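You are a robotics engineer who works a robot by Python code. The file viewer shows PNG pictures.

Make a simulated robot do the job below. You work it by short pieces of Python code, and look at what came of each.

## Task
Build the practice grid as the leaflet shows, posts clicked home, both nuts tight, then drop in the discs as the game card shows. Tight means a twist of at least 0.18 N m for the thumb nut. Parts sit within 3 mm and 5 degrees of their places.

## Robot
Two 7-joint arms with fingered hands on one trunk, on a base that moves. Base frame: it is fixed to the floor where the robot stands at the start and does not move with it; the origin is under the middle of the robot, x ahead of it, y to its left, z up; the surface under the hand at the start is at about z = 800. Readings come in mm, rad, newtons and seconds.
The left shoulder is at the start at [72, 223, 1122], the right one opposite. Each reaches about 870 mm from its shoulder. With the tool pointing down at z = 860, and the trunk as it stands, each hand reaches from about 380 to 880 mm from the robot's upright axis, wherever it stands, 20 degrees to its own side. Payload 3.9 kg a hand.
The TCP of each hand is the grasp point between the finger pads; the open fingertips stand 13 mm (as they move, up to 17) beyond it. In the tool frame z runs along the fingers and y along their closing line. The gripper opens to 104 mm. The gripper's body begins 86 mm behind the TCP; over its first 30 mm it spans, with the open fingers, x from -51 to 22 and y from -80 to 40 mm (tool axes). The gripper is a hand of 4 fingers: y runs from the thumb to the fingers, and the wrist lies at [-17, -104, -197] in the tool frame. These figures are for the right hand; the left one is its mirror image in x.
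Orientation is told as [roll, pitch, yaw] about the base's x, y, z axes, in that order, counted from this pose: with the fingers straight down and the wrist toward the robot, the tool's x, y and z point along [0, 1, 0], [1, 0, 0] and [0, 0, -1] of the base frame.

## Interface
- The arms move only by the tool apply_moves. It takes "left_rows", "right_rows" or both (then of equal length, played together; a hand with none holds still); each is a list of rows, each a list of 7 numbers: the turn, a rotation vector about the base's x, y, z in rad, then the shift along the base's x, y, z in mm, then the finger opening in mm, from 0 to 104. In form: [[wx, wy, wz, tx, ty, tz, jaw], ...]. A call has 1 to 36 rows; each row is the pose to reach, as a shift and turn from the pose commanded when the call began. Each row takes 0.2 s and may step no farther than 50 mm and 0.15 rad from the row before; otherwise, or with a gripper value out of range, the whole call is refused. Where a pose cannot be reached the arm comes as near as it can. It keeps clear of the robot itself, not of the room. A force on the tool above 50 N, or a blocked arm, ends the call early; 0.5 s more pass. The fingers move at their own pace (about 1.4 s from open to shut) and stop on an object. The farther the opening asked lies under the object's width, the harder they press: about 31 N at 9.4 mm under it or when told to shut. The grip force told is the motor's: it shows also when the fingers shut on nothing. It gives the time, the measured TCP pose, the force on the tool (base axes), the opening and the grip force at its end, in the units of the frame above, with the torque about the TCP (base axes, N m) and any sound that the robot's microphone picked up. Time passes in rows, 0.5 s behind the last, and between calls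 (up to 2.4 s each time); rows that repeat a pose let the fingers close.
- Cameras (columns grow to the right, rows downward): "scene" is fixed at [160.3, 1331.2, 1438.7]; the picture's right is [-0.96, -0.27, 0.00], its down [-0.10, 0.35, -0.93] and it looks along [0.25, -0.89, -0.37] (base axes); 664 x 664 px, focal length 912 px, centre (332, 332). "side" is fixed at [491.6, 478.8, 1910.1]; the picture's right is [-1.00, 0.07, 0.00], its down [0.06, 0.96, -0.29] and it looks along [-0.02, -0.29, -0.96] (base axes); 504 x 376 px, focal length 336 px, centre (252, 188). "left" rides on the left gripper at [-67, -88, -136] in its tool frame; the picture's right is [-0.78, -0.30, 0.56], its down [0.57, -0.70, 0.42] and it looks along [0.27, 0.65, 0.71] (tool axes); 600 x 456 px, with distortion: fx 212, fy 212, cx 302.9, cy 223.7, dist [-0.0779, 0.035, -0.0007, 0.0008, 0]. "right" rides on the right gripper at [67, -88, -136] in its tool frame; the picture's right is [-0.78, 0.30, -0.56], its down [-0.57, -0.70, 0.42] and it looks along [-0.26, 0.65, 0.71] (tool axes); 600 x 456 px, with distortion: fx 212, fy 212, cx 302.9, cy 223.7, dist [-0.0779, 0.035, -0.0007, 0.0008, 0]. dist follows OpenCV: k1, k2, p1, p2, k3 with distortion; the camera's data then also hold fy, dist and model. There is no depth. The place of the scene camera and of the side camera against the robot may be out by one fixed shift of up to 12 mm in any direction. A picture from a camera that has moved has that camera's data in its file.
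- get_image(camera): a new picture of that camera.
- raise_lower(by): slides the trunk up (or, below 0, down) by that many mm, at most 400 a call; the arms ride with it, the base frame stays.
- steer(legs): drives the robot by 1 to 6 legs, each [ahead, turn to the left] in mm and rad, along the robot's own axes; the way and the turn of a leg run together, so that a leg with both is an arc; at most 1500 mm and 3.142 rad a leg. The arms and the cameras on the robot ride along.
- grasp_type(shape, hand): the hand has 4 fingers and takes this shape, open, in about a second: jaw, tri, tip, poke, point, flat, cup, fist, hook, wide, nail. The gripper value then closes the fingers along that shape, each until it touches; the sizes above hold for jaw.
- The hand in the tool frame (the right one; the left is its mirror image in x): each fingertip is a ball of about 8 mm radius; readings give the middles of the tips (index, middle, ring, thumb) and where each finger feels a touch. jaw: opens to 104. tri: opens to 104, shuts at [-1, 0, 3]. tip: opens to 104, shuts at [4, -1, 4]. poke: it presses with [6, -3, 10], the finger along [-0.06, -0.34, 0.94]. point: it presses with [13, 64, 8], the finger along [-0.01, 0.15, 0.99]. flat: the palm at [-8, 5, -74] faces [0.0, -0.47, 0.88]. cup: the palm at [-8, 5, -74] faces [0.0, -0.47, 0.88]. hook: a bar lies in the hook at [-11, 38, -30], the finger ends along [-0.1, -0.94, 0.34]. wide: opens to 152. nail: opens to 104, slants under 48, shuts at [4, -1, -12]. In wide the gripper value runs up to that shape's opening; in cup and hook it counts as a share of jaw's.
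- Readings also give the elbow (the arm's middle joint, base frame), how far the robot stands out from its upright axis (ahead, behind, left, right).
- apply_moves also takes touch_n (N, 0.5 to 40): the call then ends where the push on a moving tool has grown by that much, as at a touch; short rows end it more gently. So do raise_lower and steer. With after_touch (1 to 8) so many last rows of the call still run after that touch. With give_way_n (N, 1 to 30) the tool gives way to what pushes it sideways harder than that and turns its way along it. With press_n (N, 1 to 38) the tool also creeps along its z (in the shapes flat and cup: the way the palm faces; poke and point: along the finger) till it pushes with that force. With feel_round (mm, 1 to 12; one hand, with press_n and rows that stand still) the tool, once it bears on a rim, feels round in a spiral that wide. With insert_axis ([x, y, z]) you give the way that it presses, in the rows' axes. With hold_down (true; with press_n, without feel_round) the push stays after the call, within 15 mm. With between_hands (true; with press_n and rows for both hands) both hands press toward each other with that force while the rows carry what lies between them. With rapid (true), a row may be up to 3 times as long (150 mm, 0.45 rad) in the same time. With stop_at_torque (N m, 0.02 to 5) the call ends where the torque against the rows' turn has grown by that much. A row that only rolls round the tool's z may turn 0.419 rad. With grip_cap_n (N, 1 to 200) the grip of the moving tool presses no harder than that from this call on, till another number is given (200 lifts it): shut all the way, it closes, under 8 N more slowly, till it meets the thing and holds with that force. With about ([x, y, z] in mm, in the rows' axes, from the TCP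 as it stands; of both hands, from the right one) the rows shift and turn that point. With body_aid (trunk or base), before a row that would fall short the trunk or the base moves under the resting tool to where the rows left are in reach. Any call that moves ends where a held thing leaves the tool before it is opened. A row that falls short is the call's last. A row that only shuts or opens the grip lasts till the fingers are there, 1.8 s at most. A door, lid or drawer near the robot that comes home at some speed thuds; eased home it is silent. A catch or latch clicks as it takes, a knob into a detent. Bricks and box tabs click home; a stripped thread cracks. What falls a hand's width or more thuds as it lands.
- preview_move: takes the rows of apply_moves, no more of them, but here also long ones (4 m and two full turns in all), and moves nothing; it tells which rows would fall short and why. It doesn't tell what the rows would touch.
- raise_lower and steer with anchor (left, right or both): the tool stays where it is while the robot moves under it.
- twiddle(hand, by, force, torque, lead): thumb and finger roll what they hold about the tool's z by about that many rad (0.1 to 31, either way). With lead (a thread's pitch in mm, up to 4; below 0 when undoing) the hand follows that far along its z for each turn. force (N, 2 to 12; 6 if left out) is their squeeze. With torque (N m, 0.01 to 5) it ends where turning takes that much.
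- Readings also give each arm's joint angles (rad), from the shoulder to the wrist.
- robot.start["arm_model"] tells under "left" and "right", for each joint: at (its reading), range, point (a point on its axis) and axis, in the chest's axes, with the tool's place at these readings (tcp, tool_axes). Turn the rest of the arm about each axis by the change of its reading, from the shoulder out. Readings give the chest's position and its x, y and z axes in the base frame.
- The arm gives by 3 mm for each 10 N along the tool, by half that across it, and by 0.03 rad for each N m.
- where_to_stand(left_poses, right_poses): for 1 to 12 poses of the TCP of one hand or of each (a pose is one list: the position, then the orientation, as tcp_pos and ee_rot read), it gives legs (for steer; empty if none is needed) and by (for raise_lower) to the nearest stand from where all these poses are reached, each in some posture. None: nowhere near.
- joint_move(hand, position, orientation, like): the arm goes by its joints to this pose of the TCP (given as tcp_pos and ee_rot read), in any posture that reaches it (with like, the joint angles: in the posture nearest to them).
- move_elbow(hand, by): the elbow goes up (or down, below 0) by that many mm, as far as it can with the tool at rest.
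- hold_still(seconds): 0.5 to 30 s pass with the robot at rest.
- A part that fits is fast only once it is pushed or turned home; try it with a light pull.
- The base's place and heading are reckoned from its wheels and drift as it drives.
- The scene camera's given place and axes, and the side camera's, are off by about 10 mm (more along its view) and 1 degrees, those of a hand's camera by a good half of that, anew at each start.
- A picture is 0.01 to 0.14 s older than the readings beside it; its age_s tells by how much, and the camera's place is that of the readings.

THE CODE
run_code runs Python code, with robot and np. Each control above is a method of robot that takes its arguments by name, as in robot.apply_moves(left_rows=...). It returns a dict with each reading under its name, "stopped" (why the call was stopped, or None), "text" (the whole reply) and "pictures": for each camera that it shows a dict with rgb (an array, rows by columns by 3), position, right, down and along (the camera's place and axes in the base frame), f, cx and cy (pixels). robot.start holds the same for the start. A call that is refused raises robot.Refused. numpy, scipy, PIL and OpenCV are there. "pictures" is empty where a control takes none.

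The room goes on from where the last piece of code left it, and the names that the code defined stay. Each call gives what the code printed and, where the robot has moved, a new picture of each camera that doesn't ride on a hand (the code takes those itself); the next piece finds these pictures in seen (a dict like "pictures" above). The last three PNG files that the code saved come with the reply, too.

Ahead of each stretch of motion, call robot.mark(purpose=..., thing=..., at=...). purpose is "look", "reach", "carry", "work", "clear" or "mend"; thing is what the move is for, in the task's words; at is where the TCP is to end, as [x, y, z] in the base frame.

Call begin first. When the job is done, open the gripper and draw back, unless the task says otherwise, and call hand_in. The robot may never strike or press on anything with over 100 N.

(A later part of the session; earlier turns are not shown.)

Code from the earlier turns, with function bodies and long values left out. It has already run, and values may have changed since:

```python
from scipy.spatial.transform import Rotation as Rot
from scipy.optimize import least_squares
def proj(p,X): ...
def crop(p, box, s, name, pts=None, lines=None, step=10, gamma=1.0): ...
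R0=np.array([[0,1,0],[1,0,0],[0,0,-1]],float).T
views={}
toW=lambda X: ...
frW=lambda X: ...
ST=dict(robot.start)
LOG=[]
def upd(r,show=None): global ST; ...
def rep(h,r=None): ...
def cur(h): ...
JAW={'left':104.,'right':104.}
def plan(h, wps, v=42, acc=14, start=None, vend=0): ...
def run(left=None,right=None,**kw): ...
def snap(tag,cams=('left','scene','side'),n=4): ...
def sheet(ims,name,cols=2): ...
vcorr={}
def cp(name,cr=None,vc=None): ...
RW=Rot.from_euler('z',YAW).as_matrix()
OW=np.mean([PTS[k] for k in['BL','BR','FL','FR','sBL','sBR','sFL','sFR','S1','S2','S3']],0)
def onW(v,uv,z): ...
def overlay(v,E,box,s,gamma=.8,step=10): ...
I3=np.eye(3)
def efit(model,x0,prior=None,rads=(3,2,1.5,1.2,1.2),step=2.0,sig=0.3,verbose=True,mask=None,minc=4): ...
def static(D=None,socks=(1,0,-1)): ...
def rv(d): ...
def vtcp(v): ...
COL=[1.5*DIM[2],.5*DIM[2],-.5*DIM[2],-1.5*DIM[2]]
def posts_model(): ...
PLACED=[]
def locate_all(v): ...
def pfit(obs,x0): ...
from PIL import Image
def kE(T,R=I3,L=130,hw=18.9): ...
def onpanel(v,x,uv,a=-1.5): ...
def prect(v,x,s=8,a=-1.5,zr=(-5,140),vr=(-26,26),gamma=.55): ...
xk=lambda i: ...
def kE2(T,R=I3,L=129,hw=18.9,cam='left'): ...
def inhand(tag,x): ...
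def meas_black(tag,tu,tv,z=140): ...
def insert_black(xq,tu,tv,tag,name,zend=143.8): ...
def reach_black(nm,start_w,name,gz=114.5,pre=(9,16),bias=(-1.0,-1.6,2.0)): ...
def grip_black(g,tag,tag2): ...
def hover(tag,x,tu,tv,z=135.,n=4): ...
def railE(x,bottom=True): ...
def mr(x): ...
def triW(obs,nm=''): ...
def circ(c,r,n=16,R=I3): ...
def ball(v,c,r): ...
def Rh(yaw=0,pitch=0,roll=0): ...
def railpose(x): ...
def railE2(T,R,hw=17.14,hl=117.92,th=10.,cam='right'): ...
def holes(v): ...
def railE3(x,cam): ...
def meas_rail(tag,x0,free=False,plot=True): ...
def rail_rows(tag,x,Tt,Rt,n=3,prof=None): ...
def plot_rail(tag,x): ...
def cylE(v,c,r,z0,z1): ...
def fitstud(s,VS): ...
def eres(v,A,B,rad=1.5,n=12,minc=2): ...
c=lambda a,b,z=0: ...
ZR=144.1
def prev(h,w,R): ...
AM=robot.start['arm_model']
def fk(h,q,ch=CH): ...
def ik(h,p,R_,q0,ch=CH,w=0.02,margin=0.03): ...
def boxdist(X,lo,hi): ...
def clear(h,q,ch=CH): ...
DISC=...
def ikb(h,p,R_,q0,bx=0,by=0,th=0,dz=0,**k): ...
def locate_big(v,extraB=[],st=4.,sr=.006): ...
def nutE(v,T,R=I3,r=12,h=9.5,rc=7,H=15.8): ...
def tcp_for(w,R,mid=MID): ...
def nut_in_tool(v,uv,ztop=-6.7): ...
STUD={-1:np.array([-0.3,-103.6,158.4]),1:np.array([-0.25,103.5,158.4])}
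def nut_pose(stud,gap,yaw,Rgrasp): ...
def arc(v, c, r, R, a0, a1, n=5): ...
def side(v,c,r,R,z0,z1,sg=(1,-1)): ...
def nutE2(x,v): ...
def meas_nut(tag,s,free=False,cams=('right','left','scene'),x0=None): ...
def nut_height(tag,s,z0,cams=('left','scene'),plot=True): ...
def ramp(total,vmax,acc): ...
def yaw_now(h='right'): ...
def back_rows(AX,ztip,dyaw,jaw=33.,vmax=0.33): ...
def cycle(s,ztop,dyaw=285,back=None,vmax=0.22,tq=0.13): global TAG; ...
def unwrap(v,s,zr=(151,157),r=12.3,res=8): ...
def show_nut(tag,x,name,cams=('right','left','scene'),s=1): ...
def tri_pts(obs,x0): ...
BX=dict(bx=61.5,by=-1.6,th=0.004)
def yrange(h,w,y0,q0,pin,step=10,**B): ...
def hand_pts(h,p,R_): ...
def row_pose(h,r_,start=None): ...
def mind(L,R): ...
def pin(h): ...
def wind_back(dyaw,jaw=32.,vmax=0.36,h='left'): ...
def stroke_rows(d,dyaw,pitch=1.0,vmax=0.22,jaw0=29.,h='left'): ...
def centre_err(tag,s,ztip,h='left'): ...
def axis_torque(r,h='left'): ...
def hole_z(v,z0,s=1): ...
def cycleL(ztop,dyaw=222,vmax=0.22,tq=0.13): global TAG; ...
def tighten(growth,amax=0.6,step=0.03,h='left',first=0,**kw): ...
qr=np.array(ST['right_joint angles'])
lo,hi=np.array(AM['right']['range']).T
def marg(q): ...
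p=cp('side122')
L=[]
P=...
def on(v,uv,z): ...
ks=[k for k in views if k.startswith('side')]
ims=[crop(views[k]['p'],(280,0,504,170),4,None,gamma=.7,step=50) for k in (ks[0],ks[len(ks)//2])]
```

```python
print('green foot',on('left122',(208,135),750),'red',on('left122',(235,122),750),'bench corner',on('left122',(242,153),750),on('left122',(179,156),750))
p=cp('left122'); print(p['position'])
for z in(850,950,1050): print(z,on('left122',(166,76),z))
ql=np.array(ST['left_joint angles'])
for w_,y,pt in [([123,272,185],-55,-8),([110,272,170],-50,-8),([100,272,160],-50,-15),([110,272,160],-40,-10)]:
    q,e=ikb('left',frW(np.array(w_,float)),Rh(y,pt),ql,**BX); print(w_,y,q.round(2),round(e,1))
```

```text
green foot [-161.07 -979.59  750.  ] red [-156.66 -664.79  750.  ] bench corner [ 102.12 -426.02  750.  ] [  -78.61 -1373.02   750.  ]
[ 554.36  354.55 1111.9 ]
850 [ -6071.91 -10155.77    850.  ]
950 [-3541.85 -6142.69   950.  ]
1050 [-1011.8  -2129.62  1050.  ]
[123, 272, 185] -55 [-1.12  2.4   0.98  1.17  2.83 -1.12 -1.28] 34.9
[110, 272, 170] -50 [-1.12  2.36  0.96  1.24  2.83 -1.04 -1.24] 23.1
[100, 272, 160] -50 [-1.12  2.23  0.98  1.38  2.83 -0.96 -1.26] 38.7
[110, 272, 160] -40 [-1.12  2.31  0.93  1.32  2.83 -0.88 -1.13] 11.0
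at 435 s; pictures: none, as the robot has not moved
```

```python
SC=cp('scene122')['position']
tg=[frW([0,c,z]) for c in (COL[0],COL[3]) for z in(150,185)]+[frW([-17,c,20]) for c in(COL[0],COL[3])]+[frW([-72,-236,10]),frW([-72,-386,10]),frW([-28,-236,10])]
def occl(q,bx):
    p,R_,P=fk('left',q); off=np.array([bx,0,0]); P=P+off; p=p+off
    S=[(x,65) for x in np.linspace(P[1],P[3],8)]+[(x,52) for x in np.linspace(P[3],P[5],12)]+[(x,45) for x in np.linspace(P[5],p+R_@[10,-20,-80],6)]+[(p+R_@[-67,-88,-136],22),(p+R_@[0,0,-25],40)]
    C=np.array([s[0] for s in S]); r=np.array([s[1] for s in S]); out=[]
    for t in tg:
        d=(t-SC)/np.linalg.norm(t-SC); out.append((np.linalg.norm(np.cross(C-SC,d),axis=1)-r).min())
    return np.array(out),toW(P[3])
res=[]
lo_,hi_=np.array(AM['left']['range']).T
for u in(-90,-60,-30,0):
  for v in(235,290):
    for z in(90,150):
      for y in(-70,-45,-20):
        for pt in(0,15):
            q,e=ikb('left',frW(np.array([u,v,z],float)),Rh(y,pt),ql,bx=-75)
            if e<1:
                o,el=occl(q,-75); res.append((o[:4].min(),o.min(),u,v,z,y,pt,np.minimum(q-lo_,hi_-q).min(),o.round(0)))
res.sort(key=lambda a:-a[1])
for a in res[:14]: print(a[2:7],round(a[7],2),a[8])
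```

```text
(-30, 290, 150, -20, 15) 0.03 [ 37.  19.  31.  16.  64.  99. 105.  81.  97.]
(-30, 235, 150, -20, 15) 0.08 [ 17.  10.  32.   9.  57.  78. 116.  90. 108.]
(0, 290, 150, -20, 0) 0.05 [24. -2. 16. -4. 87. 92. 87. 66. 77.]
(0, 235, 150, -20, 0) 0.13 [ 23.   9.  12.  -5.  77. 101.  93.  70.  84.]
(-60, 290, 150, -45, 15) 0.06 [ 15.  13.   2.  -6.  36.  69. 100.  77.  81.]
(-60, 290, 150, -20, 15) 0.15 [ 9.  3. 11. -8. 38. 71. 95. 72. 87.]
(-30, 235, 150, -45, 0) 0.05 [ 11.   4. -10.  -7.  53.  74.  86.  63.  71.]
(-60, 235, 150, -45, 15) 0.11 [ -8. -11.  14.  -9.  34.  48. 103.  82.  83.]
(-60, 235, 150, -70, 15) 0.03 [ -8.  -7.   4. -12.  33.  46. 105.  88.  83.]
(-90, 290, 150, -45, 15) 0.13 [-12. -14.  -4.  -7.  11.  42.  79.  62.  59.]
(-90, 290, 150, -70, 15) 0.04 [ -9.  -5. -16.  -2.   9.  39.  83.  70.  60.]
(-30, 235, 150, -20, 0) 0.17 [ -3. -17.   6. -12.  53.  74.  79.  54.  71.]
(-60, 235, 150, -20, 15) 0.18 [-10. -17.  25.   2.  35.  51. 108.  82.  95.]
(-30, 290, 150, -20, 0) 0.12 [ 10.  -3.  -7. -18.  60.  77.  70.  48.  61.]
at 435 s; pictures: none, as the robot has not moved
```

```python
post=np.array([-28,240,155.]); Rp=Rh(-33,5)
q,e=ikb('left',frW(post),Rp,ql,bx=-75); print(q.round(2),e,occl(q,-75))
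pre=toW(frW(post)+[136.5,0.5,0]); print(pre)
w0=toW(cur('left')[0]); JAW['left']=40.
LL=[[0,0,0,0,0,0,40.]]+plan('left',[dict(p=frW(w0+[-4,0,26]),R=Rh(-120),v=20,r=12),dict(p=frW([12,185,190]),R=Rh(-65,2),v=40,r=40),dict(p=frW(pre),R=Rp,v=36)],v=40,acc=14)
JAW['left']=0.
print(len(LL))
for r_ in LL: print(toW(row_pose('left',r_)[0]).round(0),end=' ')
print(robot.preview_move(left_rows=LL)['text'][:600])
```

```text
[-0.99  2.46  0.76  1.35  2.66 -0.88 -0.81] 8.796757239737088e-05 (array([ 14.51,   5.86,   9.64, -13.23,  58.89,  79.3 , 100.83,  77.47,  88.34]), array([-415.96,  207.9 ,  453.23]))
[106.58 262.81 155.  ]
19
[  3. 104. 159.] [  2. 104. 166.] [  1. 104. 177.] [  0. 107. 183.] [  1. 113. 186.] [  2. 123. 186.] [  4. 134. 187.] [  6. 144. 188.] [  7. 154. 188.] [ 10. 163. 188.] [ 13. 172. 188.] [ 17. 181. 187.] [ 30. 198. 183.] [ 47. 214. 177.] [ 65. 228. 170.] [ 82. 243. 164.] [ 95. 253. 159.] [103. 260. 156.] [107. 263. 155.] every row is in reach
left fingertips at the last pose, as now bent (base frame): [[667.0, 369.0, 971.0], [676.0, 386.0, 971.0], [681.0, 408.0, 1040.0], [645.0, 397.0, 975.0]]
at 435 s; pictures: scene, side
```

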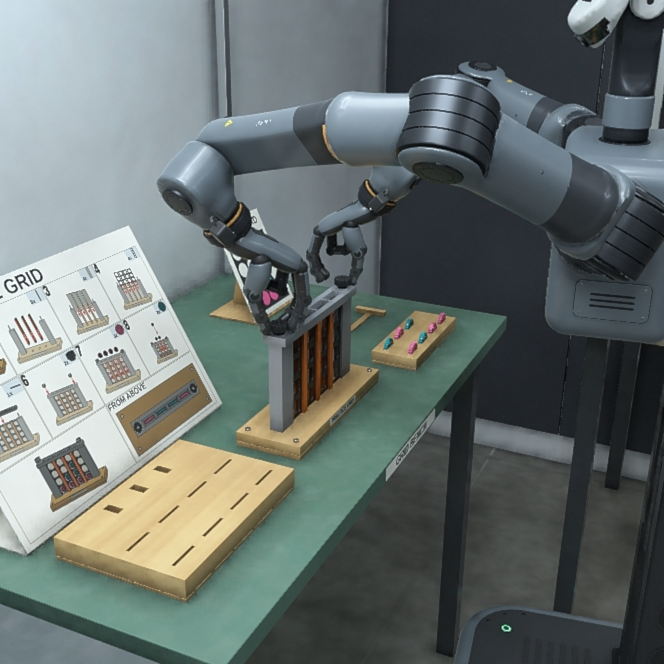

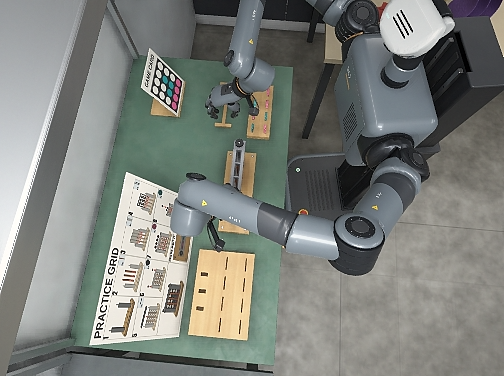

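```python
robot.mark(purpose='clear',thing='second thumb nut',at=[float(x) for x in frW(pre)])
r=run(left=LL)
if not r['stopped']:
    robot.mark(purpose='reach',thing='pink disc',at=[float(x) for x in cur('right')[0]+[-136,0,0]])
    r=robot.steer(legs=[[-136,0]]); upd(r); rep('right',r); rep('left',r); print(r['robot x, y, heading'])
snap('123',('right','left','scene','side'),n=4); TAG=124
Image.fromarray(views['left123']['p']['rgb']).resize((1200,912),Image.BICUBIC).save('l.png')
Image.fromarray(views['right123']['p']['rgb']).resize((1200,912),Image.BICUBIC).save('r.png')
```

```text
t 441.4 stopped: None | left W [105.1 262.9 154.3] rot [ -0.52   5.04 -33.39] F [ 0.6 -0.3  0.2] T [ 0.   -0.02  0.01] open 39.6 grip 0.0
   tips [[-9.1, 28.8, 4.4], [11.9, 27.8, 3.4], [29.8, -6.8, -54.1], [-0.1, -28.9, 3.9]] {"left joints allow a turn about the tool's z of": [0.175, -0.698]}
t 443.3 stopped: None | right W [ -73.  -235.9  118.7] rot [-0.06  0.06 -0.05] F [ 0.  -0.9 -0.2] T [0.01 0.01 0.  ] open 37.7 grip 0.0
   tips [[9.6, 26.6, 3.9], [-10.1, 27.2, 4.0], [-30.3, -7.4, -53.7], [-0.5, -27.4, 2.5]] {}
t 443.3 stopped: None | left W [-31.2 242.7 153.8] rot [ -0.46   4.93 -33.28] F [ 0.6 -0.1 -0.6] T [-0.    0.02 -0.01] open 39.6 grip 0.1
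   tips [[-9.1, 28.8, 4.4], [11.9, 27.8, 3.4], [29.8, -6.8, -54.1], [-0.1, -28.9, 3.9]] {}
[-75.4, -0.5, 0.002]
at 443 s; pictures: scene, side, l.png, r.png
```

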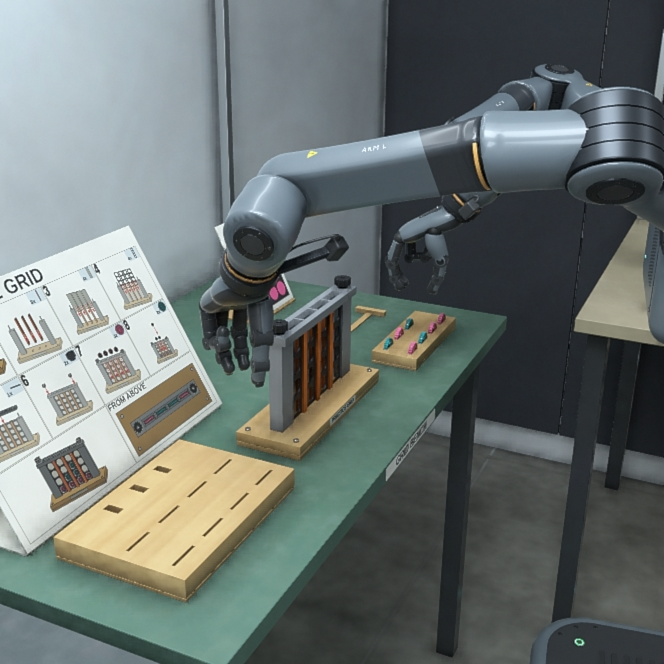

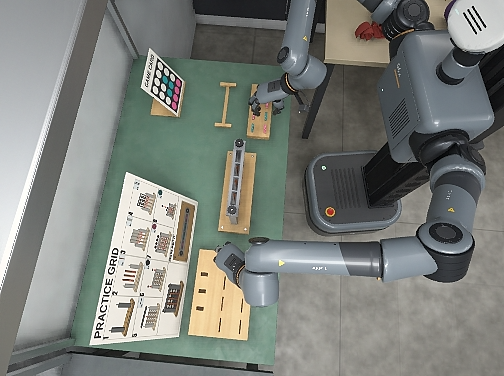

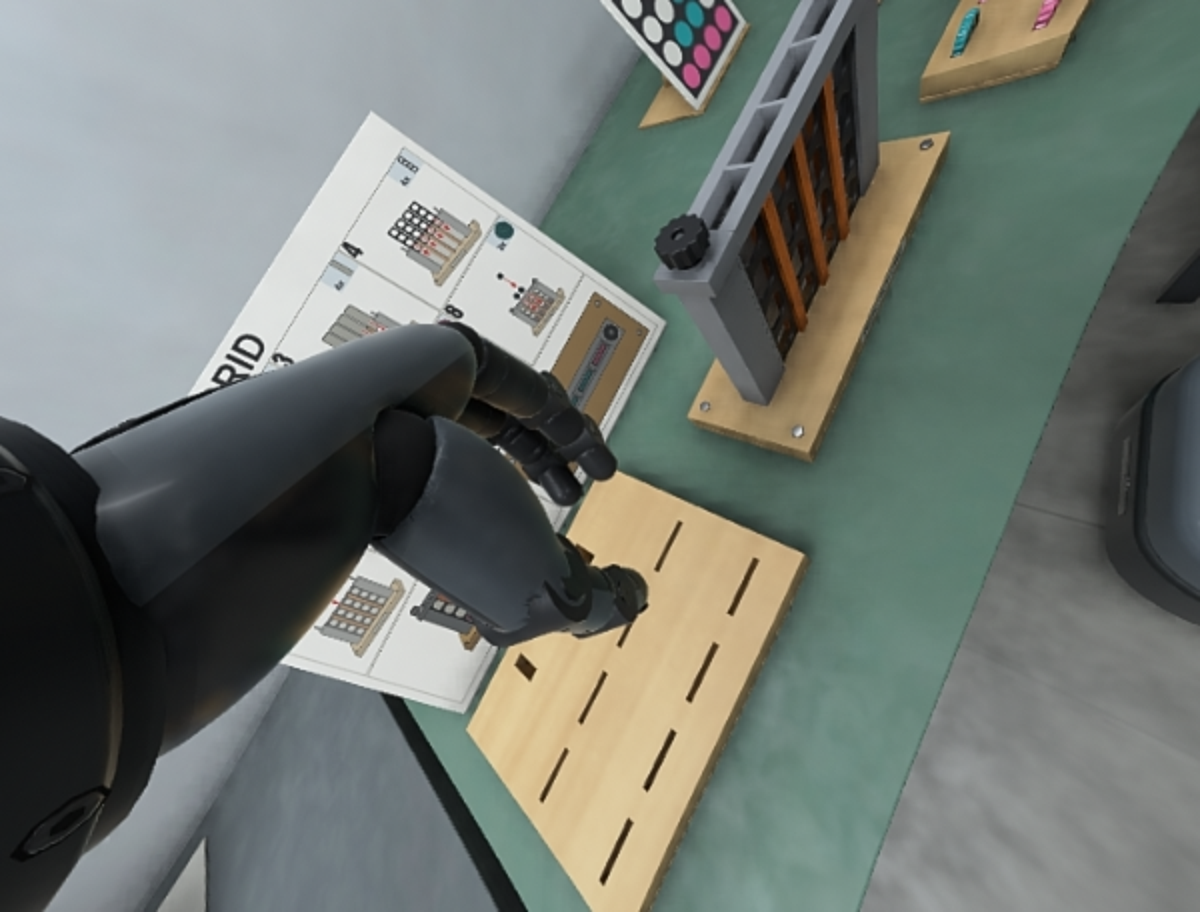

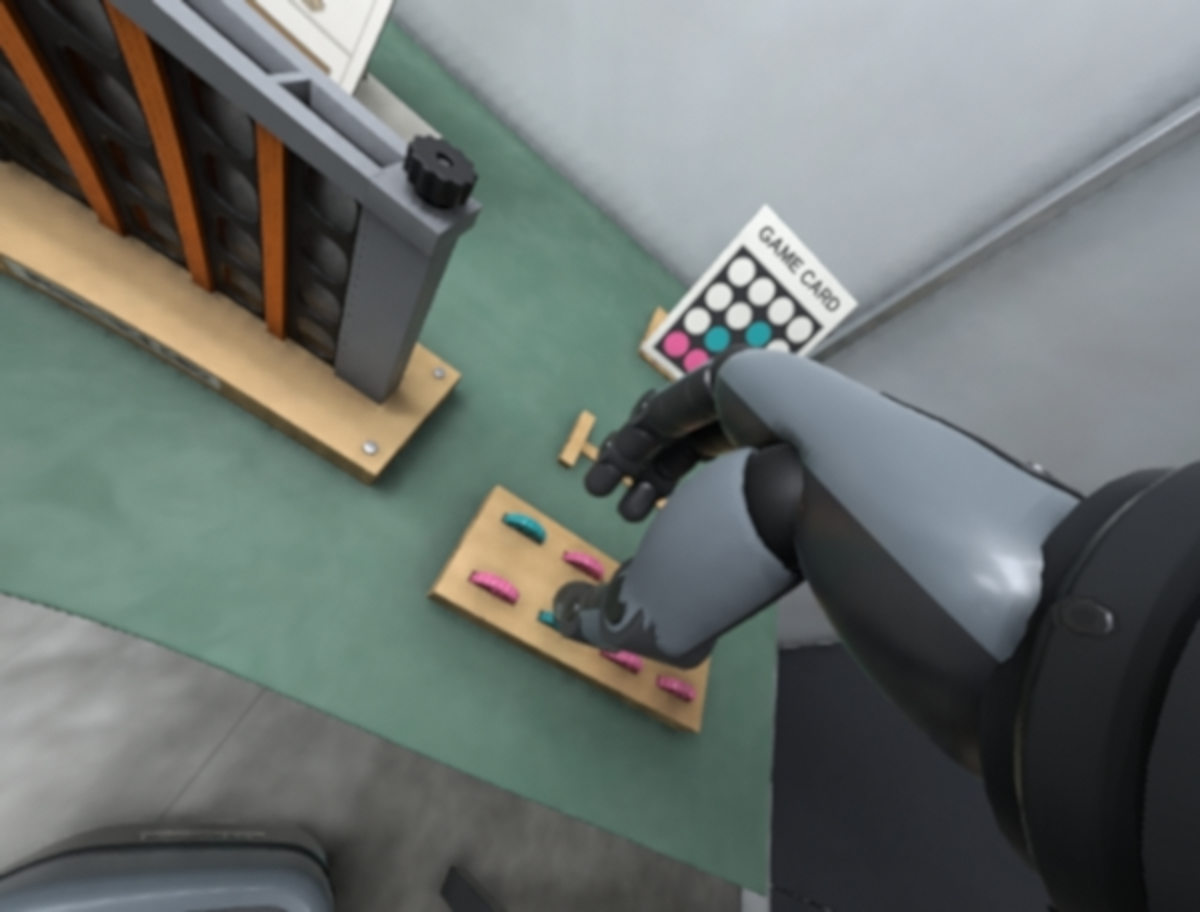

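```python
NB=[(np.r_[STUD[s][:2],152],I3,13,13,8) for s in(1,-1)]
locate_big('right123',NB,st=4,sr=.006); locate_big('left123',NB,st=4,sr=.006); locate_big('right122',NB,st=3,sr=.006)
def discE(u,v,zc,r,t,zr=0.6):
    E=[]; a0=np.arcsin(np.clip((zr-zc)/r,-1,1)); A=np.linspace(a0,np.pi-a0,9)
    for s in(-1,1):
        P=np.c_[np.full(9,u+s*t/2),v+r*np.cos(A),zc+r*np.sin(A)]; E+=[(P[i],P[i+1]) for i in range(8)]
    return E
def rackE(u0=-90.5,u1=-10.5,v0=-415,v1=-205,z=0.6):
    P=[(u0,v0,z),(u1,v0,z),(u1,v1,z),(u0,v1,z)]; return [(np.array(P[i]),np.array(P[(i+1)%4])) for i in range(4)]
ED=sum([discE(*DISC[k],-5,15.7,6.4) for k in DISC],[])+rackE()
a=overlay('right123',ED,(210,235,310,320),9,gamma=.8); b=crop(views['right123']['p'],(210,235,310,320),9,None,gamma=.8)
c=overlay('scene123',ED,(368,305,460,372),10,gamma=.8); d=crop(views['scene123']['p'],(368,305,460,372),10,None,gamma=.8)
sheet([a,b,c,d],'a.png')
```

```text
right123 score 236 of 388, mad 0.20 corr [ 0.55  3.84 -1.45  4.16  1.22  1.51] tcp [ -72.78 -238.65  117.91] minus reading [ 0.19 -2.77 -0.79]
left123 score 422 of 554, mad 0.10 corr [-1.03  1.49  0.49  0.55 -0.56  1.04] tcp [-31.02 241.21 154.1 ] minus reading [ 0.23 -1.47  0.3 ]
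right122 score 124 of 159, mad 0.11 corr [-0.74  2.51 -5.63  2.97  1.75  1.84] tcp [  60.74 -216.31  117.92] minus reading [-0.   -1.77 -0.78]
at 443 s; pictures: a.png
```

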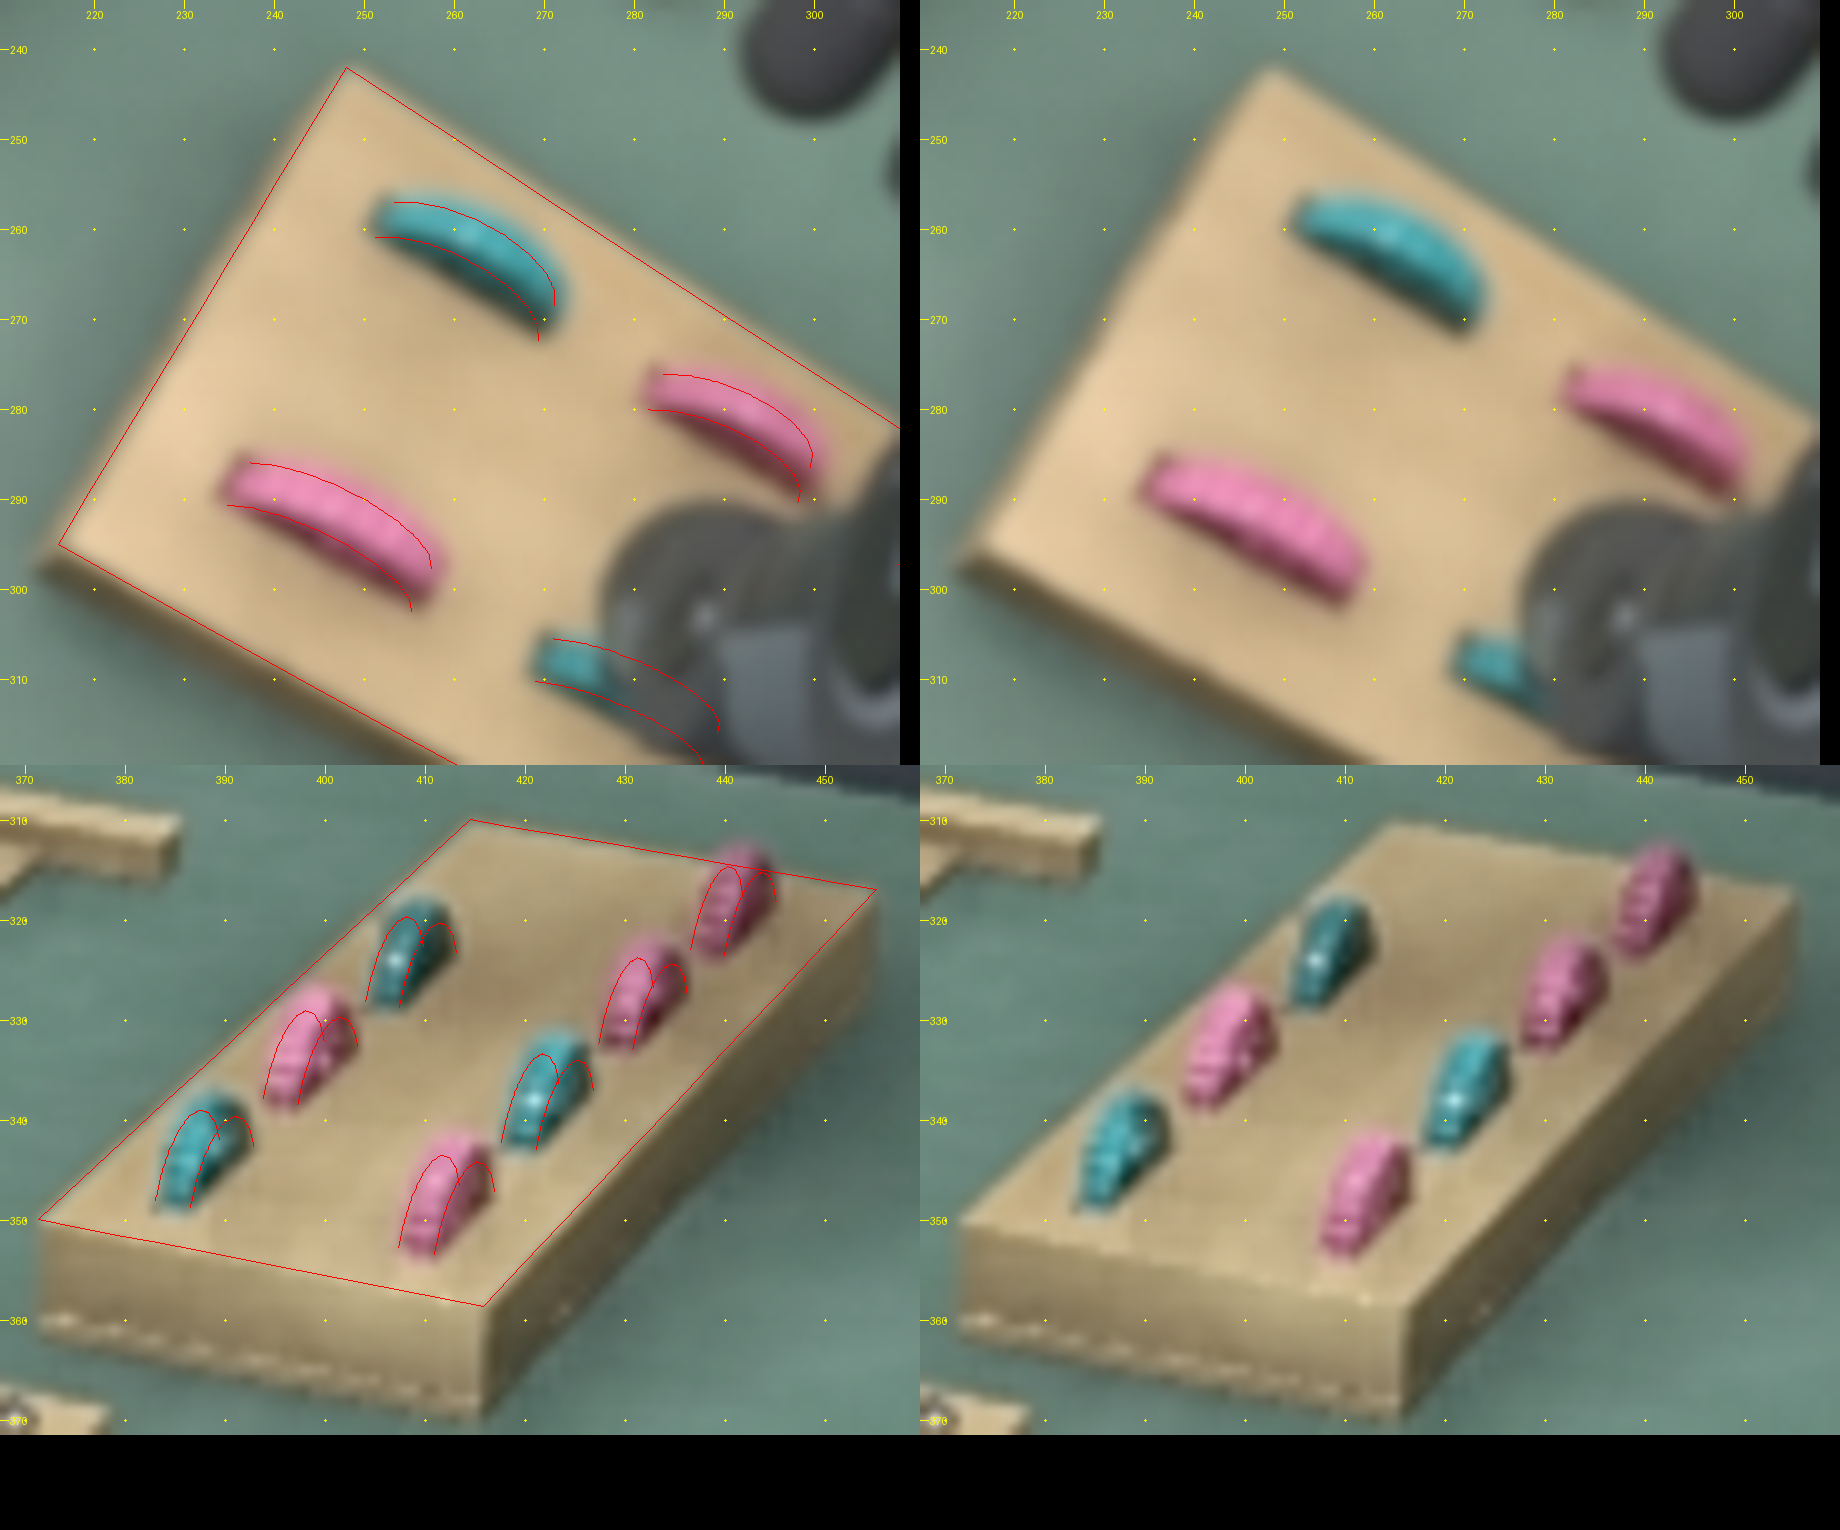

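```python
import cv2
from scipy.ndimage import gaussian_filter
from scipy.spatial import ConvexHull
def disc_pts(u,v,zc,r,t,zr=None,R=I3):
    a0=-np.pi/2 if zr is None else np.arcsin(np.clip((zr-zc)/r,-1,1)); A=np.linspace(a0,np.pi-a0,40)
    P=np.concatenate([np.c_[np.full(40,s*t/2),r*np.cos(A),r*np.sin(A)] for s in(-1,1)])
    return P@R.T+[u,v,zc]
def cover(q,box,sig,S=8):
    x0,y0,x1,y1=box; H=ConvexHull(q); eq=H.equations
    yy,xx=np.mgrid[y0:y1,x0:x1]; d=(xx[...,None]*eq[:,0]+yy[...,None]*eq[:,1]+eq[:,2]).max(-1)
    from scipy.special import ndtr
    return ndtr(-d/sig)
def chroma(v,box,col):
    x0,y0,x1,y1=box; I=views[v]['p']['rgb'][y0:y1,x0:x1].astype(float); s=I.sum(2)+15
    return (I[...,2]-I[...,1])/s if col=='P' else (I[...,2]-I[...,0])/s
SIG={'right':1.1,'left':0.7,'scene':0.8}
def disc_res(v,P,col,box):
    c=cover(proj(cp(v),frW(P)),box,SIG[views[v]['cam']]).ravel(); y=chroma(v,box,col).ravel()
    A=np.c_[c,np.ones_like(c)]; k=np.linalg.lstsq(A,y,rcond=None)[0]; return (A@k-y)/abs(k[0])
def dbox(v,P,m=3):
    q=proj(cp(v),frW(P)); return (int(q[:,0].min())-m,int(q[:,1].min())-m,int(q[:,0].max())+m+1,int(q[:,1].max())+m+1)
use={'T1':['scene123','right123','right122','left123'],'P1':['scene123','right123','left123'],'P2':['scene123','right123','right122'],'T3':['scene123','right122'],'P4':['scene123','right123']}
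for k,vs in use.items():
    x0=np.r_[DISC[k],-2,16,6.4]; B={v:dbox(v,disc_pts(*x0,0.6),2) for v in vs}; vs=[v for v in vs if B[v][1]>=0 and B[v][3]<=456]
    s=least_squares(lambda x:np.r_[np.concatenate([disc_res(v,disc_pts(*x,0.6),k[0],B[v]) for v in vs]),0.05*(x-x0)],x0,loss='soft_l1',f_scale=.2,diff_step=1e-3,x_scale=1.)
    print(k,vs,s.x.round(2),'top',round(s.x[2]+s.x[3],2))
ED=sum([discE(*DISC[k],-1.7,16,6.4) for k in DISC],[])+rackE()
a=overlay('right123',ED,(210,235,310,320),9,gamma=.8); b=overlay('left123',ED,(455,-5,555,60),9,gamma=.8)
c=overlay('scene123',ED,(368,305,460,372),10,gamma=.8); d=overlay('right122',ED,(200,365,330,456),7,gamma=.8)
sheet([a,b,c,d],'a.png')
```

```text
T1 ['scene123', 'right123', 'right122', 'left123'] [ -28.03 -235.65   -0.01   14.89    5.42] top 14.88
P1 ['scene123', 'right123'] [ -71.96 -235.76    0.52   15.15    4.81] top 15.67
P2 ['scene123', 'right123', 'right122'] [ -28.24 -285.73    0.34   15.3     6.34] top 15.64
T3 ['scene123', 'right122'] [ -28.49 -335.97   -0.38   14.64    5.94] top 14.26
P4 ['scene123', 'right123'] [ -72.34 -384.33    3.8    14.05    4.41] top 17.85
at 443 s; pictures: a.png
```

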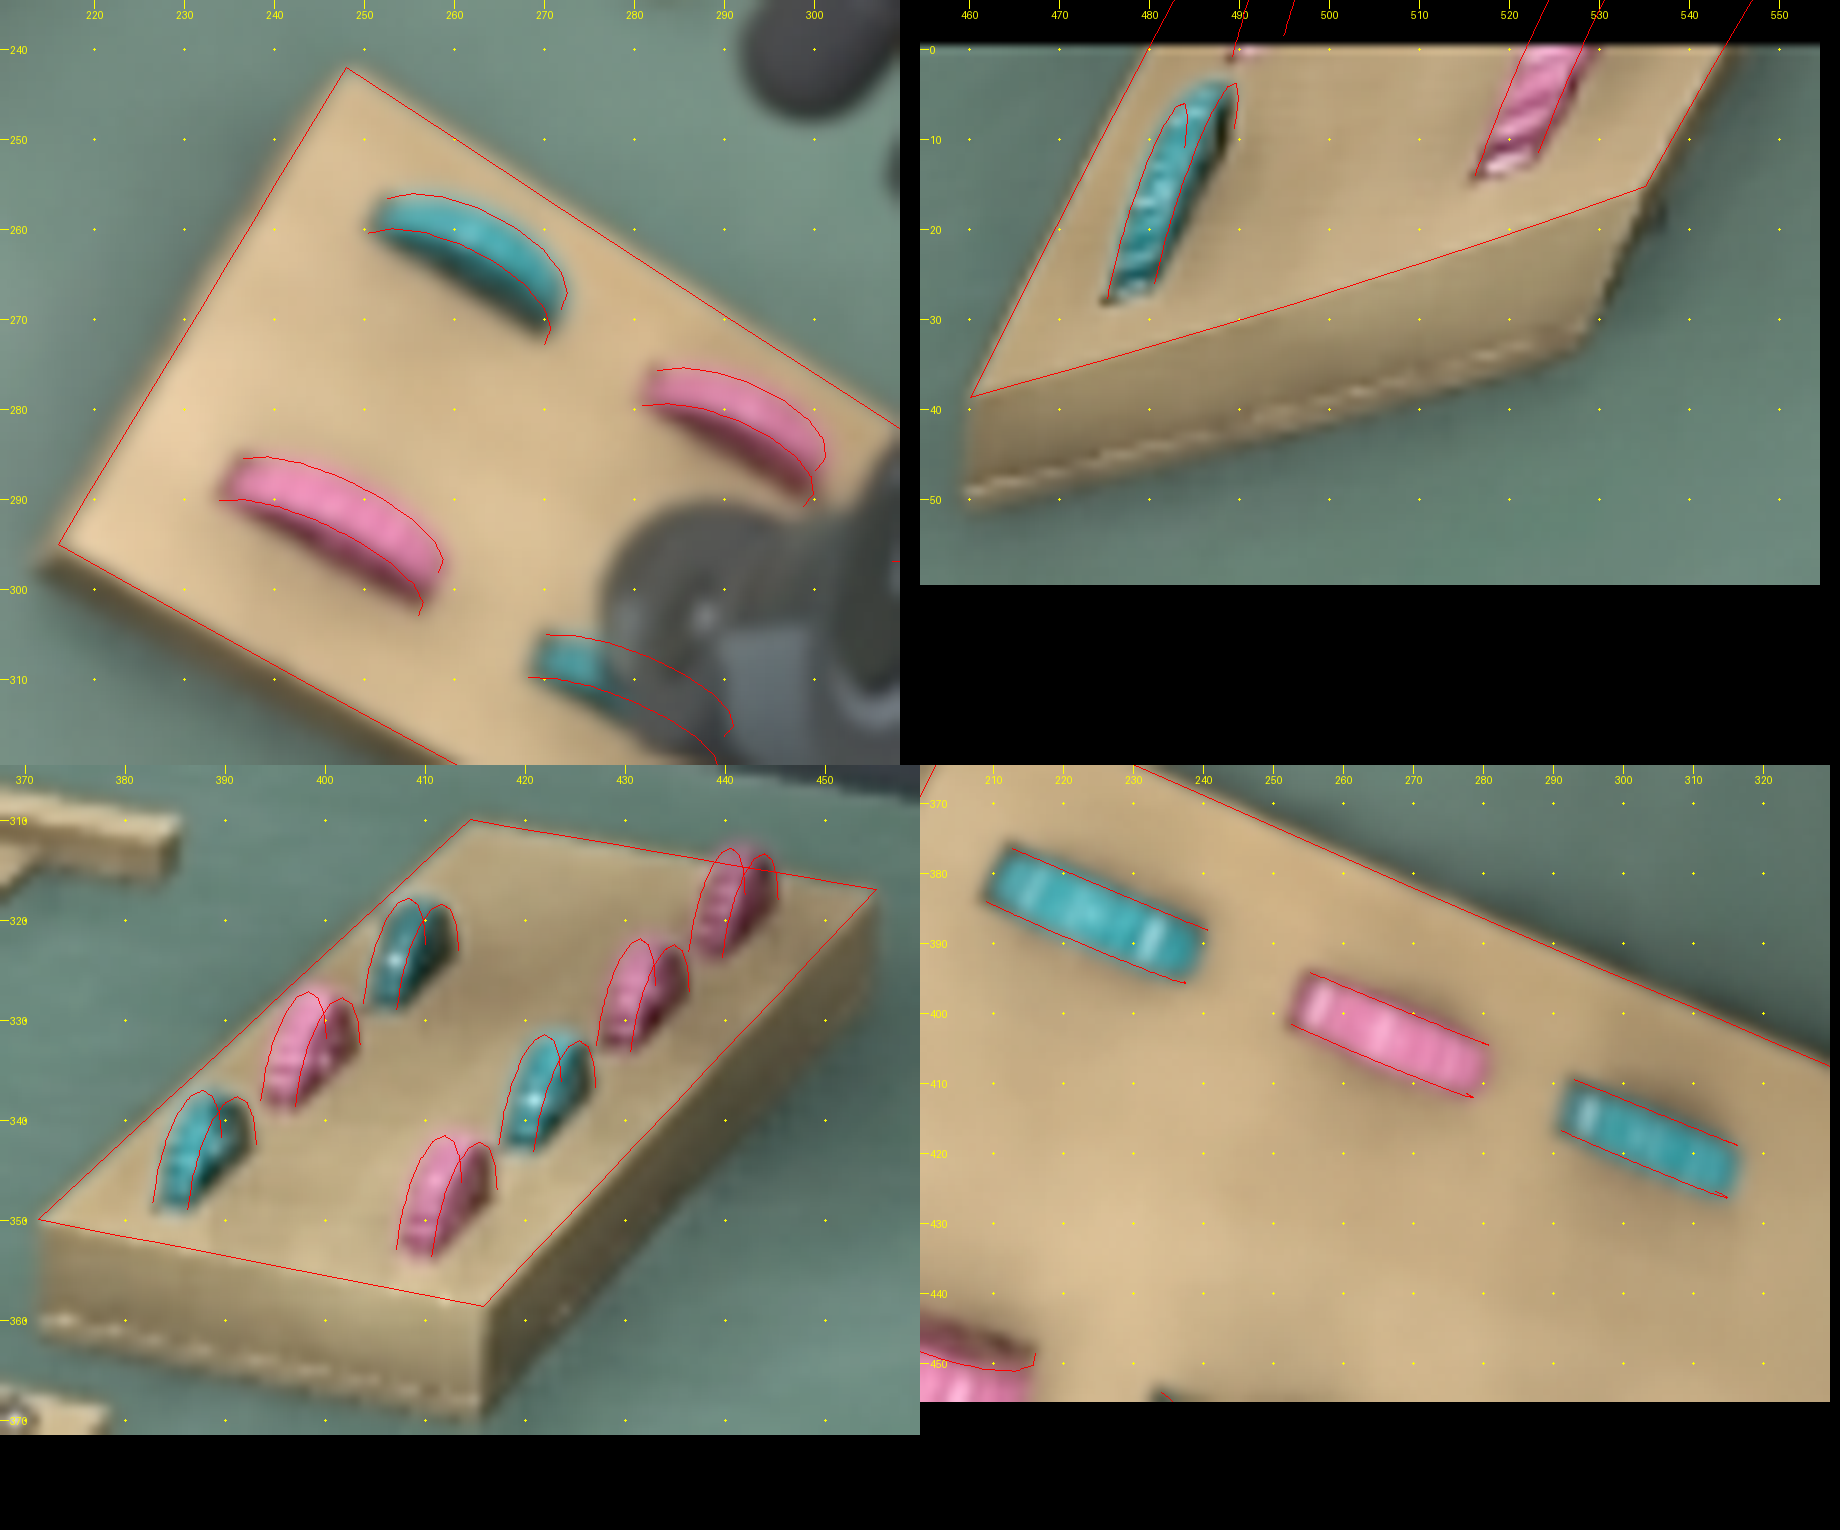

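```python
seenk=set()
for e in LOG:
    for h in('right','left'):
        if h+'_shape' in e and e[h+'_opening']<45:
            key=(h,e[h+'_shape'],round(e[h+'_opening']/4),bool(e.get(h+'_touch')))
            if key in seenk or (h=='left' and e[h+'_shape']=='tri' and e['t']>360): continue
            seenk.add(key); print(e['t'],h,e[h+'_shape'],e[h+'_opening'],e[h+'_gripper_force'],e[h+'_fingertips'],e.get(h+'_touch'))
```

```text
3.4 left tip 32.0 0.0 [[-9.5, 22.7, 3.5], [11.6, -3.7, -46.1], [29.7, -7.0, -53.9], [-0.7, -24.3, 3.0]] None
4.8 left tip 34.1 0.1 [[-8.6, 25.1, 5.0], [10.9, -3.4, -45.7], [29.7, -7.0, -53.9], [-0.1, -26.4, 3.3]] None
6.5 left tip 17.3 31.0 [[-8.2, 15.1, 2.7], [11.3, -3.4, -52.2], [30.6, -6.4, -60.6], [3.2, -12.3, 2.1]] [[-7.2, 10.8, 3.6], None, None, [0.6, -8.1, 2.1]]
7.6 left tip 18.1 15.6 [[-7.2, 15.6, 3.8], [11.2, -1.9, -56.5], [29.8, -3.9, -65.2], [1.3, -13.9, 2.0]] [[-7.2, 10.7, 3.0], None, None, [-0.4, -9.0, 2.0]]
72.6 left tri 19.3 0.0 [[-8.0, 15.6, 3.8], [10.2, 17.0, 2.5], [30.7, -7.0, -54.3], [0.0, -15.0, 2.3]] None
73.9 left tri 2.1 15.0 [[-6.6, 6.5, 2.9], [11.9, 7.2, 2.6], [30.1, -6.7, -56.1], [-0.2, -8.2, 1.8]] [[-8.3, 1.2, 3.0], [11.2, 0.4, 4.5], None, [0.3, -1.7, 1.8]]
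77.5 left tri 0.9 15.4 [[-6.6, 6.5, 2.9], [10.7, 5.9, 3.4], [29.9, -4.8, -64.4], [-0.2, -8.2, 1.8]] [[-8.0, 1.0, 3.4], [10.7, 0.7, 2.4], None, [-0.3, -2.6, 1.9]]
83.7 left tri 16.9 0.0 [[-8.0, 15.4, 3.7], [10.6, 16.2, 4.2], [30.5, -6.8, -55.2], [-0.6, -16.1, 1.7]] None
141.0 left tri 0.0 2.9 [[-7.1, 3.3, 3.5], [10.7, 2.5, 3.0], [30.4, -6.5, -59.7], [0.1, -5.7, 2.0]] None
200.1 left tri 35.7 0.1 [[-8.7, 25.7, 4.1], [11.8, 25.8, 3.4], [30.5, -6.8, -54.1], [-0.5, -26.0, 3.0]] None
201.6 right tri 43.7 0.1 [[8.8, 30.7, 4.9], [-10.6, 30.3, 3.7], [-29.7, -7.0, -54.0], [-0.5, -30.7, 3.3]] [None, None, None, [4.5, -34.3, 12.9]]
202.7 right tri 32.3 16.0 [[8.8, 24.0, 3.4], [-10.8, 23.2, 3.3], [-29.9, -7.4, -61.4], [-0.3, -20.8, 2.3]] [[9.5, 18.2, 3.0], [-11.2, 18.5, 3.2], None, [0.4, -15.8, 2.0]]
213.9 right tri 29.8 15.9 [[9.6, 22.9, 3.8], [-10.0, 22.8, 2.5], [-30.2, -4.2, -65.6], [-0.2, -22.1, 3.3]] [[8.5, 17.9, 3.4], [-10.4, 17.9, 3.1], None, [0.4, -16.9, 2.8]]
225.8 right tip 39.6 0.1 [[9.2, 25.8, 3.4], [-11.2, -3.9, -45.8], [-30.3, -6.8, -53.4], [0.4, -27.6, 3.5]] None
227.6 right tip 21.6 8.5 [[8.2, 17.6, 2.9], [-10.8, -3.8, -50.0], [-30.3, -7.0, -57.6], [-0.7, -19.7, 3.5]] [[7.8, 13.3, 3.4], None, None, [1.6, -12.8, 2.6]]
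232.0 right tip 22.6 8.0 [[8.2, 17.6, 2.9], [-10.8, -1.7, -57.4], [-30.0, -4.7, -64.8], [-0.4, -19.4, 2.3]] [[6.6, 12.2, 3.7], None, None, [1.6, -13.3, 1.9]]
239.0 right tip 28.9 0.1 [[8.7, 19.0, 3.9], [-10.8, -1.7, -57.4], [-30.0, -4.7, -64.8], [1.0, -22.3, 1.4]] [None, None, None, [2.2, -13.6, 1.9]]
259.8 right tip 30.8 0.0 [[9.1, 22.1, 3.9], [-11.2, -4.4, -46.1], [-29.4, -6.9, -53.4], [0.3, -24.6, 3.7]] [None, None, None, [-0.2, -16.8, 3.6]]
263.4 right tip 33.7 0.0 [[8.7, 23.9, 4.0], [-11.2, -4.4, -46.1], [-29.4, -6.9, -53.4], [0.3, -24.6, 3.7]] None
318.1 right tip 16.0 19.9 [[8.4, 10.9, 2.3], [-11.2, -2.2, -56.9], [-29.4, -3.1, -64.5], [-5.7, -9.7, -0.4]] [[9.0, 5.3, 1.2], None, None, [0.3, -9.4, -1.0]]
324.0 right tip 42.2 0.0 [[9.3, 29.0, 5.8], [-10.8, -3.4, -46.0], [-31.1, -7.5, -54.5], [-0.1, -31.0, 2.6]] None
329.8 right tri 34.2 0.1 [[9.3, 25.6, 3.9], [-11.1, 25.4, 4.2], [-31.1, -7.5, -54.5], [0.6, -26.6, 2.5]] None
332.2 right tri 18.4 17.6 [[8.1, 16.3, 4.5], [-10.7, 14.7, 3.1], [-29.9, -6.2, -63.7], [-0.5, -18.3, 2.5]] [[5.7, 11.3, 3.4], [-8.0, 11.9, 2.8], None, [-0.2, -12.1, 1.7]]
336.6 right tri 16.4 18.3 [[7.6, 15.2, 3.5], [-10.7, 16.1, 4.0], [-29.9, -4.8, -64.8], [0.0, -18.4, 3.2]] [[5.4, 10.8, 3.6], [-9.1, 11.3, 3.5], None, [0.8, -11.6, 3.0]]
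343.2 right tri 38.5 0.1 [[8.8, 26.5, 4.3], [-11.1, 26.8, 4.3], [-29.8, -6.8, -54.5], [0.1, -27.0, 2.6]] None
at 443 s; pictures: none, as the robot has not moved
```

```python
def rackE2(x):
    u0,u1,v0,v1,z,a=x; c=np.array([(u0+u1)/2,(v0+v1)/2,0]); R=rv([0,0,a])
    P=[c+R@(np.array(q)-c) for q in[(u0,v0,z),(u1,v0,z),(u1,v1,z),(u0,v1,z)]]; return [(P[i],P[(i+1)%4]) for i in range(4)]
vs=['right123','right122','left123','scene123','left107']
x0=np.array([-90.5,-10.5,-415,-205,0.6,0])
m=lambda x:({v:cp(v) for v in vs},[(v,A,B) for v in vs for A,B in rackE2(x)],PLACED)
RK=efit(m,x0,prior=lambda x:(x-x0)/[3,3,3,3,3,1],rads=(2,1.5,1.2)); print(RK,efit.sd)
```

```text
left107 n 83 mad 0.07 {}
left123 n 13 mad 0.27 {}
right122 n 60 mad 0.07 {}
right123 n 84 mad 0.27 {1: 0.5}
scene123 n 99 mad 0.15 {}
[ -90.47  -10.17 -416.98 -205.33   -0.17   -0.06] [0.07 0.05 0.19 0.05 0.08 0.03]
at 443 s; pictures: none, as the robot has not moved
```

```python
RK[4]=-0.1
DISC={k:(-28.3 if DISC[k][0]>-50 else -72.3,DISC[k][1]) for k in DISC}
def locate2(v,extraB=[],st=3.,sr=.005):
    E2,B2=posts_model(); ER=railE2(np.array([-0.3,0,ZR]),I3)+[((s*17.06-.3,-115,ZR),(s*17.06-.3,0,ZR)) for s in(1,-1)]+rackE2(RK)
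    DB=[(np.r_[DISC[k],0],I3,4.5,16,16) for k in DISC]
    def m(x):
        E,BX=static(socks=()); return {v:cp(v,None,{v:x})},[(v,A,B) for A,B in E+E2+ER],BX+B2+PLACED+NB+DB+extraB
    best=None
    for t0 in [(0,0,0),(3,0,0),(-3,0,0),(0,3,0),(0,-3,0)]:
        x=efit(m,np.r_[0,0,0,t0],prior=lambda x:x/([.001]*3+[st]*3),rads=(5,4,3),sig=1.0,verbose=False)
        x=efit(m,x,prior=lambda x:x/([sr/2]*3+[st]*3),rads=(2,1.5,1.2),verbose=False)
        d=efit.last[1][v]; sc=np.exp(-0.5*(d/0.25)**2).sum()
        if best is None or sc>best[0]+1: best=(sc,x,len(d),np.median(np.abs(d)))
    vcorr[v]=best[1]; h=views[v]['cam']; a,Ra=vtcp(v)
    print(v,'score %.0f of %d, mad %.2f'%(best[0],best[2],best[3]),'tcp',toW(a),'minus reading',toW(a)-toW(views[v]['st'][h+'_tcp_pos']),'rot',np.degrees(Rot.from_matrix(RW.T@Ra@R0.T).as_euler('xyz')))
    return toW(a),Ra
E0,Ra=locate2('right123')
CMD=E0.copy()
def go(wps,extra=1,pre=[],**kw):
    # wps in the work frame, relative to my running estimate CMD of the commanded place
    global CMD
    start=CMD+(np.array(pre[-1][3:6])@RW if pre else 0); j0=JAW['right']
    if pre: JAW['right']=pre[-1][6]
    rows=plan('right',[dict(w,p=frW(np.array(w['p'],float))) for w in wps],v=44,acc=14,start=(frW(start),Rh(0))); JAW['right']=j0
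    off=np.array(pre[-1][:6]) if pre else np.zeros(6)
    rows=pre+[[*map(float,np.array(r_[:6])+off),r_[6]] for r_ in rows]; rows+=[rows[-1]]*extra
    return rows
def do(rows,**kw):
    global CMD
    r=run(right=rows,**kw)
    if not r['stopped']: CMD=CMD+np.array(rows[-1][3:6])@RW
    return r
def grasp_at(k,z): return np.array([DISC[k][0]+0.4,DISC[k][1]+1.4,z])
g=grasp_at('P1',16.5)
rows=go([dict(p=g+[0,0,22],jaw=20.,v=34,r=15),dict(p=g,v=12)]); print(len(rows))
robot.mark(purpose='reach',thing='pink disc',at=[float(x) for x in frW(grasp_at('P1',12.7))])
r=do(rows)
snap('124',('right','scene'),n=4); TAG=125
E,Ra=locate2('right124'); print('actual minus planned',E-CMD)
def show_rack(t,k):
    ED=sum([discE(*DISC[j],0,15,6.5,0) for j in DISC],[])+rackE2(RK)
    q=proj(cp('scene'+t),frW(np.r_[DISC[k],10]))[0].round()
    sheet([overlay('right'+t,ED,(255,220,355,320),9,gamma=.7),overlay('scene'+t,ED,(q[0]-30,q[1]-35,q[0]+30,q[1]+25),15,gamma=.7)],'a.png')
show_rack('124','P1')
Image.fromarray(views['right124']['p']['rgb']).resize((1200,912),Image.BICUBIC).save('r.png')
```

```text
right123 score 294 of 471, mad 0.21 tcp [ -73.16 -238.63  117.99] minus reading [-0.19 -2.75 -0.71] rot [ 0.24  0.15 -0.09]
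8
t 445.2 stopped: None | right W [ -72.6 -231.    16.1] rot [-0.06  0.06 -0.05] F [ 0.7 -0.5 -0.1] T [-0.01 -0.02  0.01] open 20.5 grip 0.1
   tips [[7.7, 18.5, 4.2], [-11.3, 18.1, 4.3], [-30.3, -7.4, -53.7], [-0.1, -19.4, 3.7]] {"right joints allow a turn about the tool's z of": [5.061, -0.873]}
right124 score 212 of 284, mad 0.13 tcp [ -72.35 -233.13   15.23] minus reading [ 0.21 -2.08 -0.87] rot [ 0.14  0.13 -0.2 ]
actual minus planned [-0.45  1.57 -1.27]
at 445 s; pictures: scene, side, a.png, r.png
```

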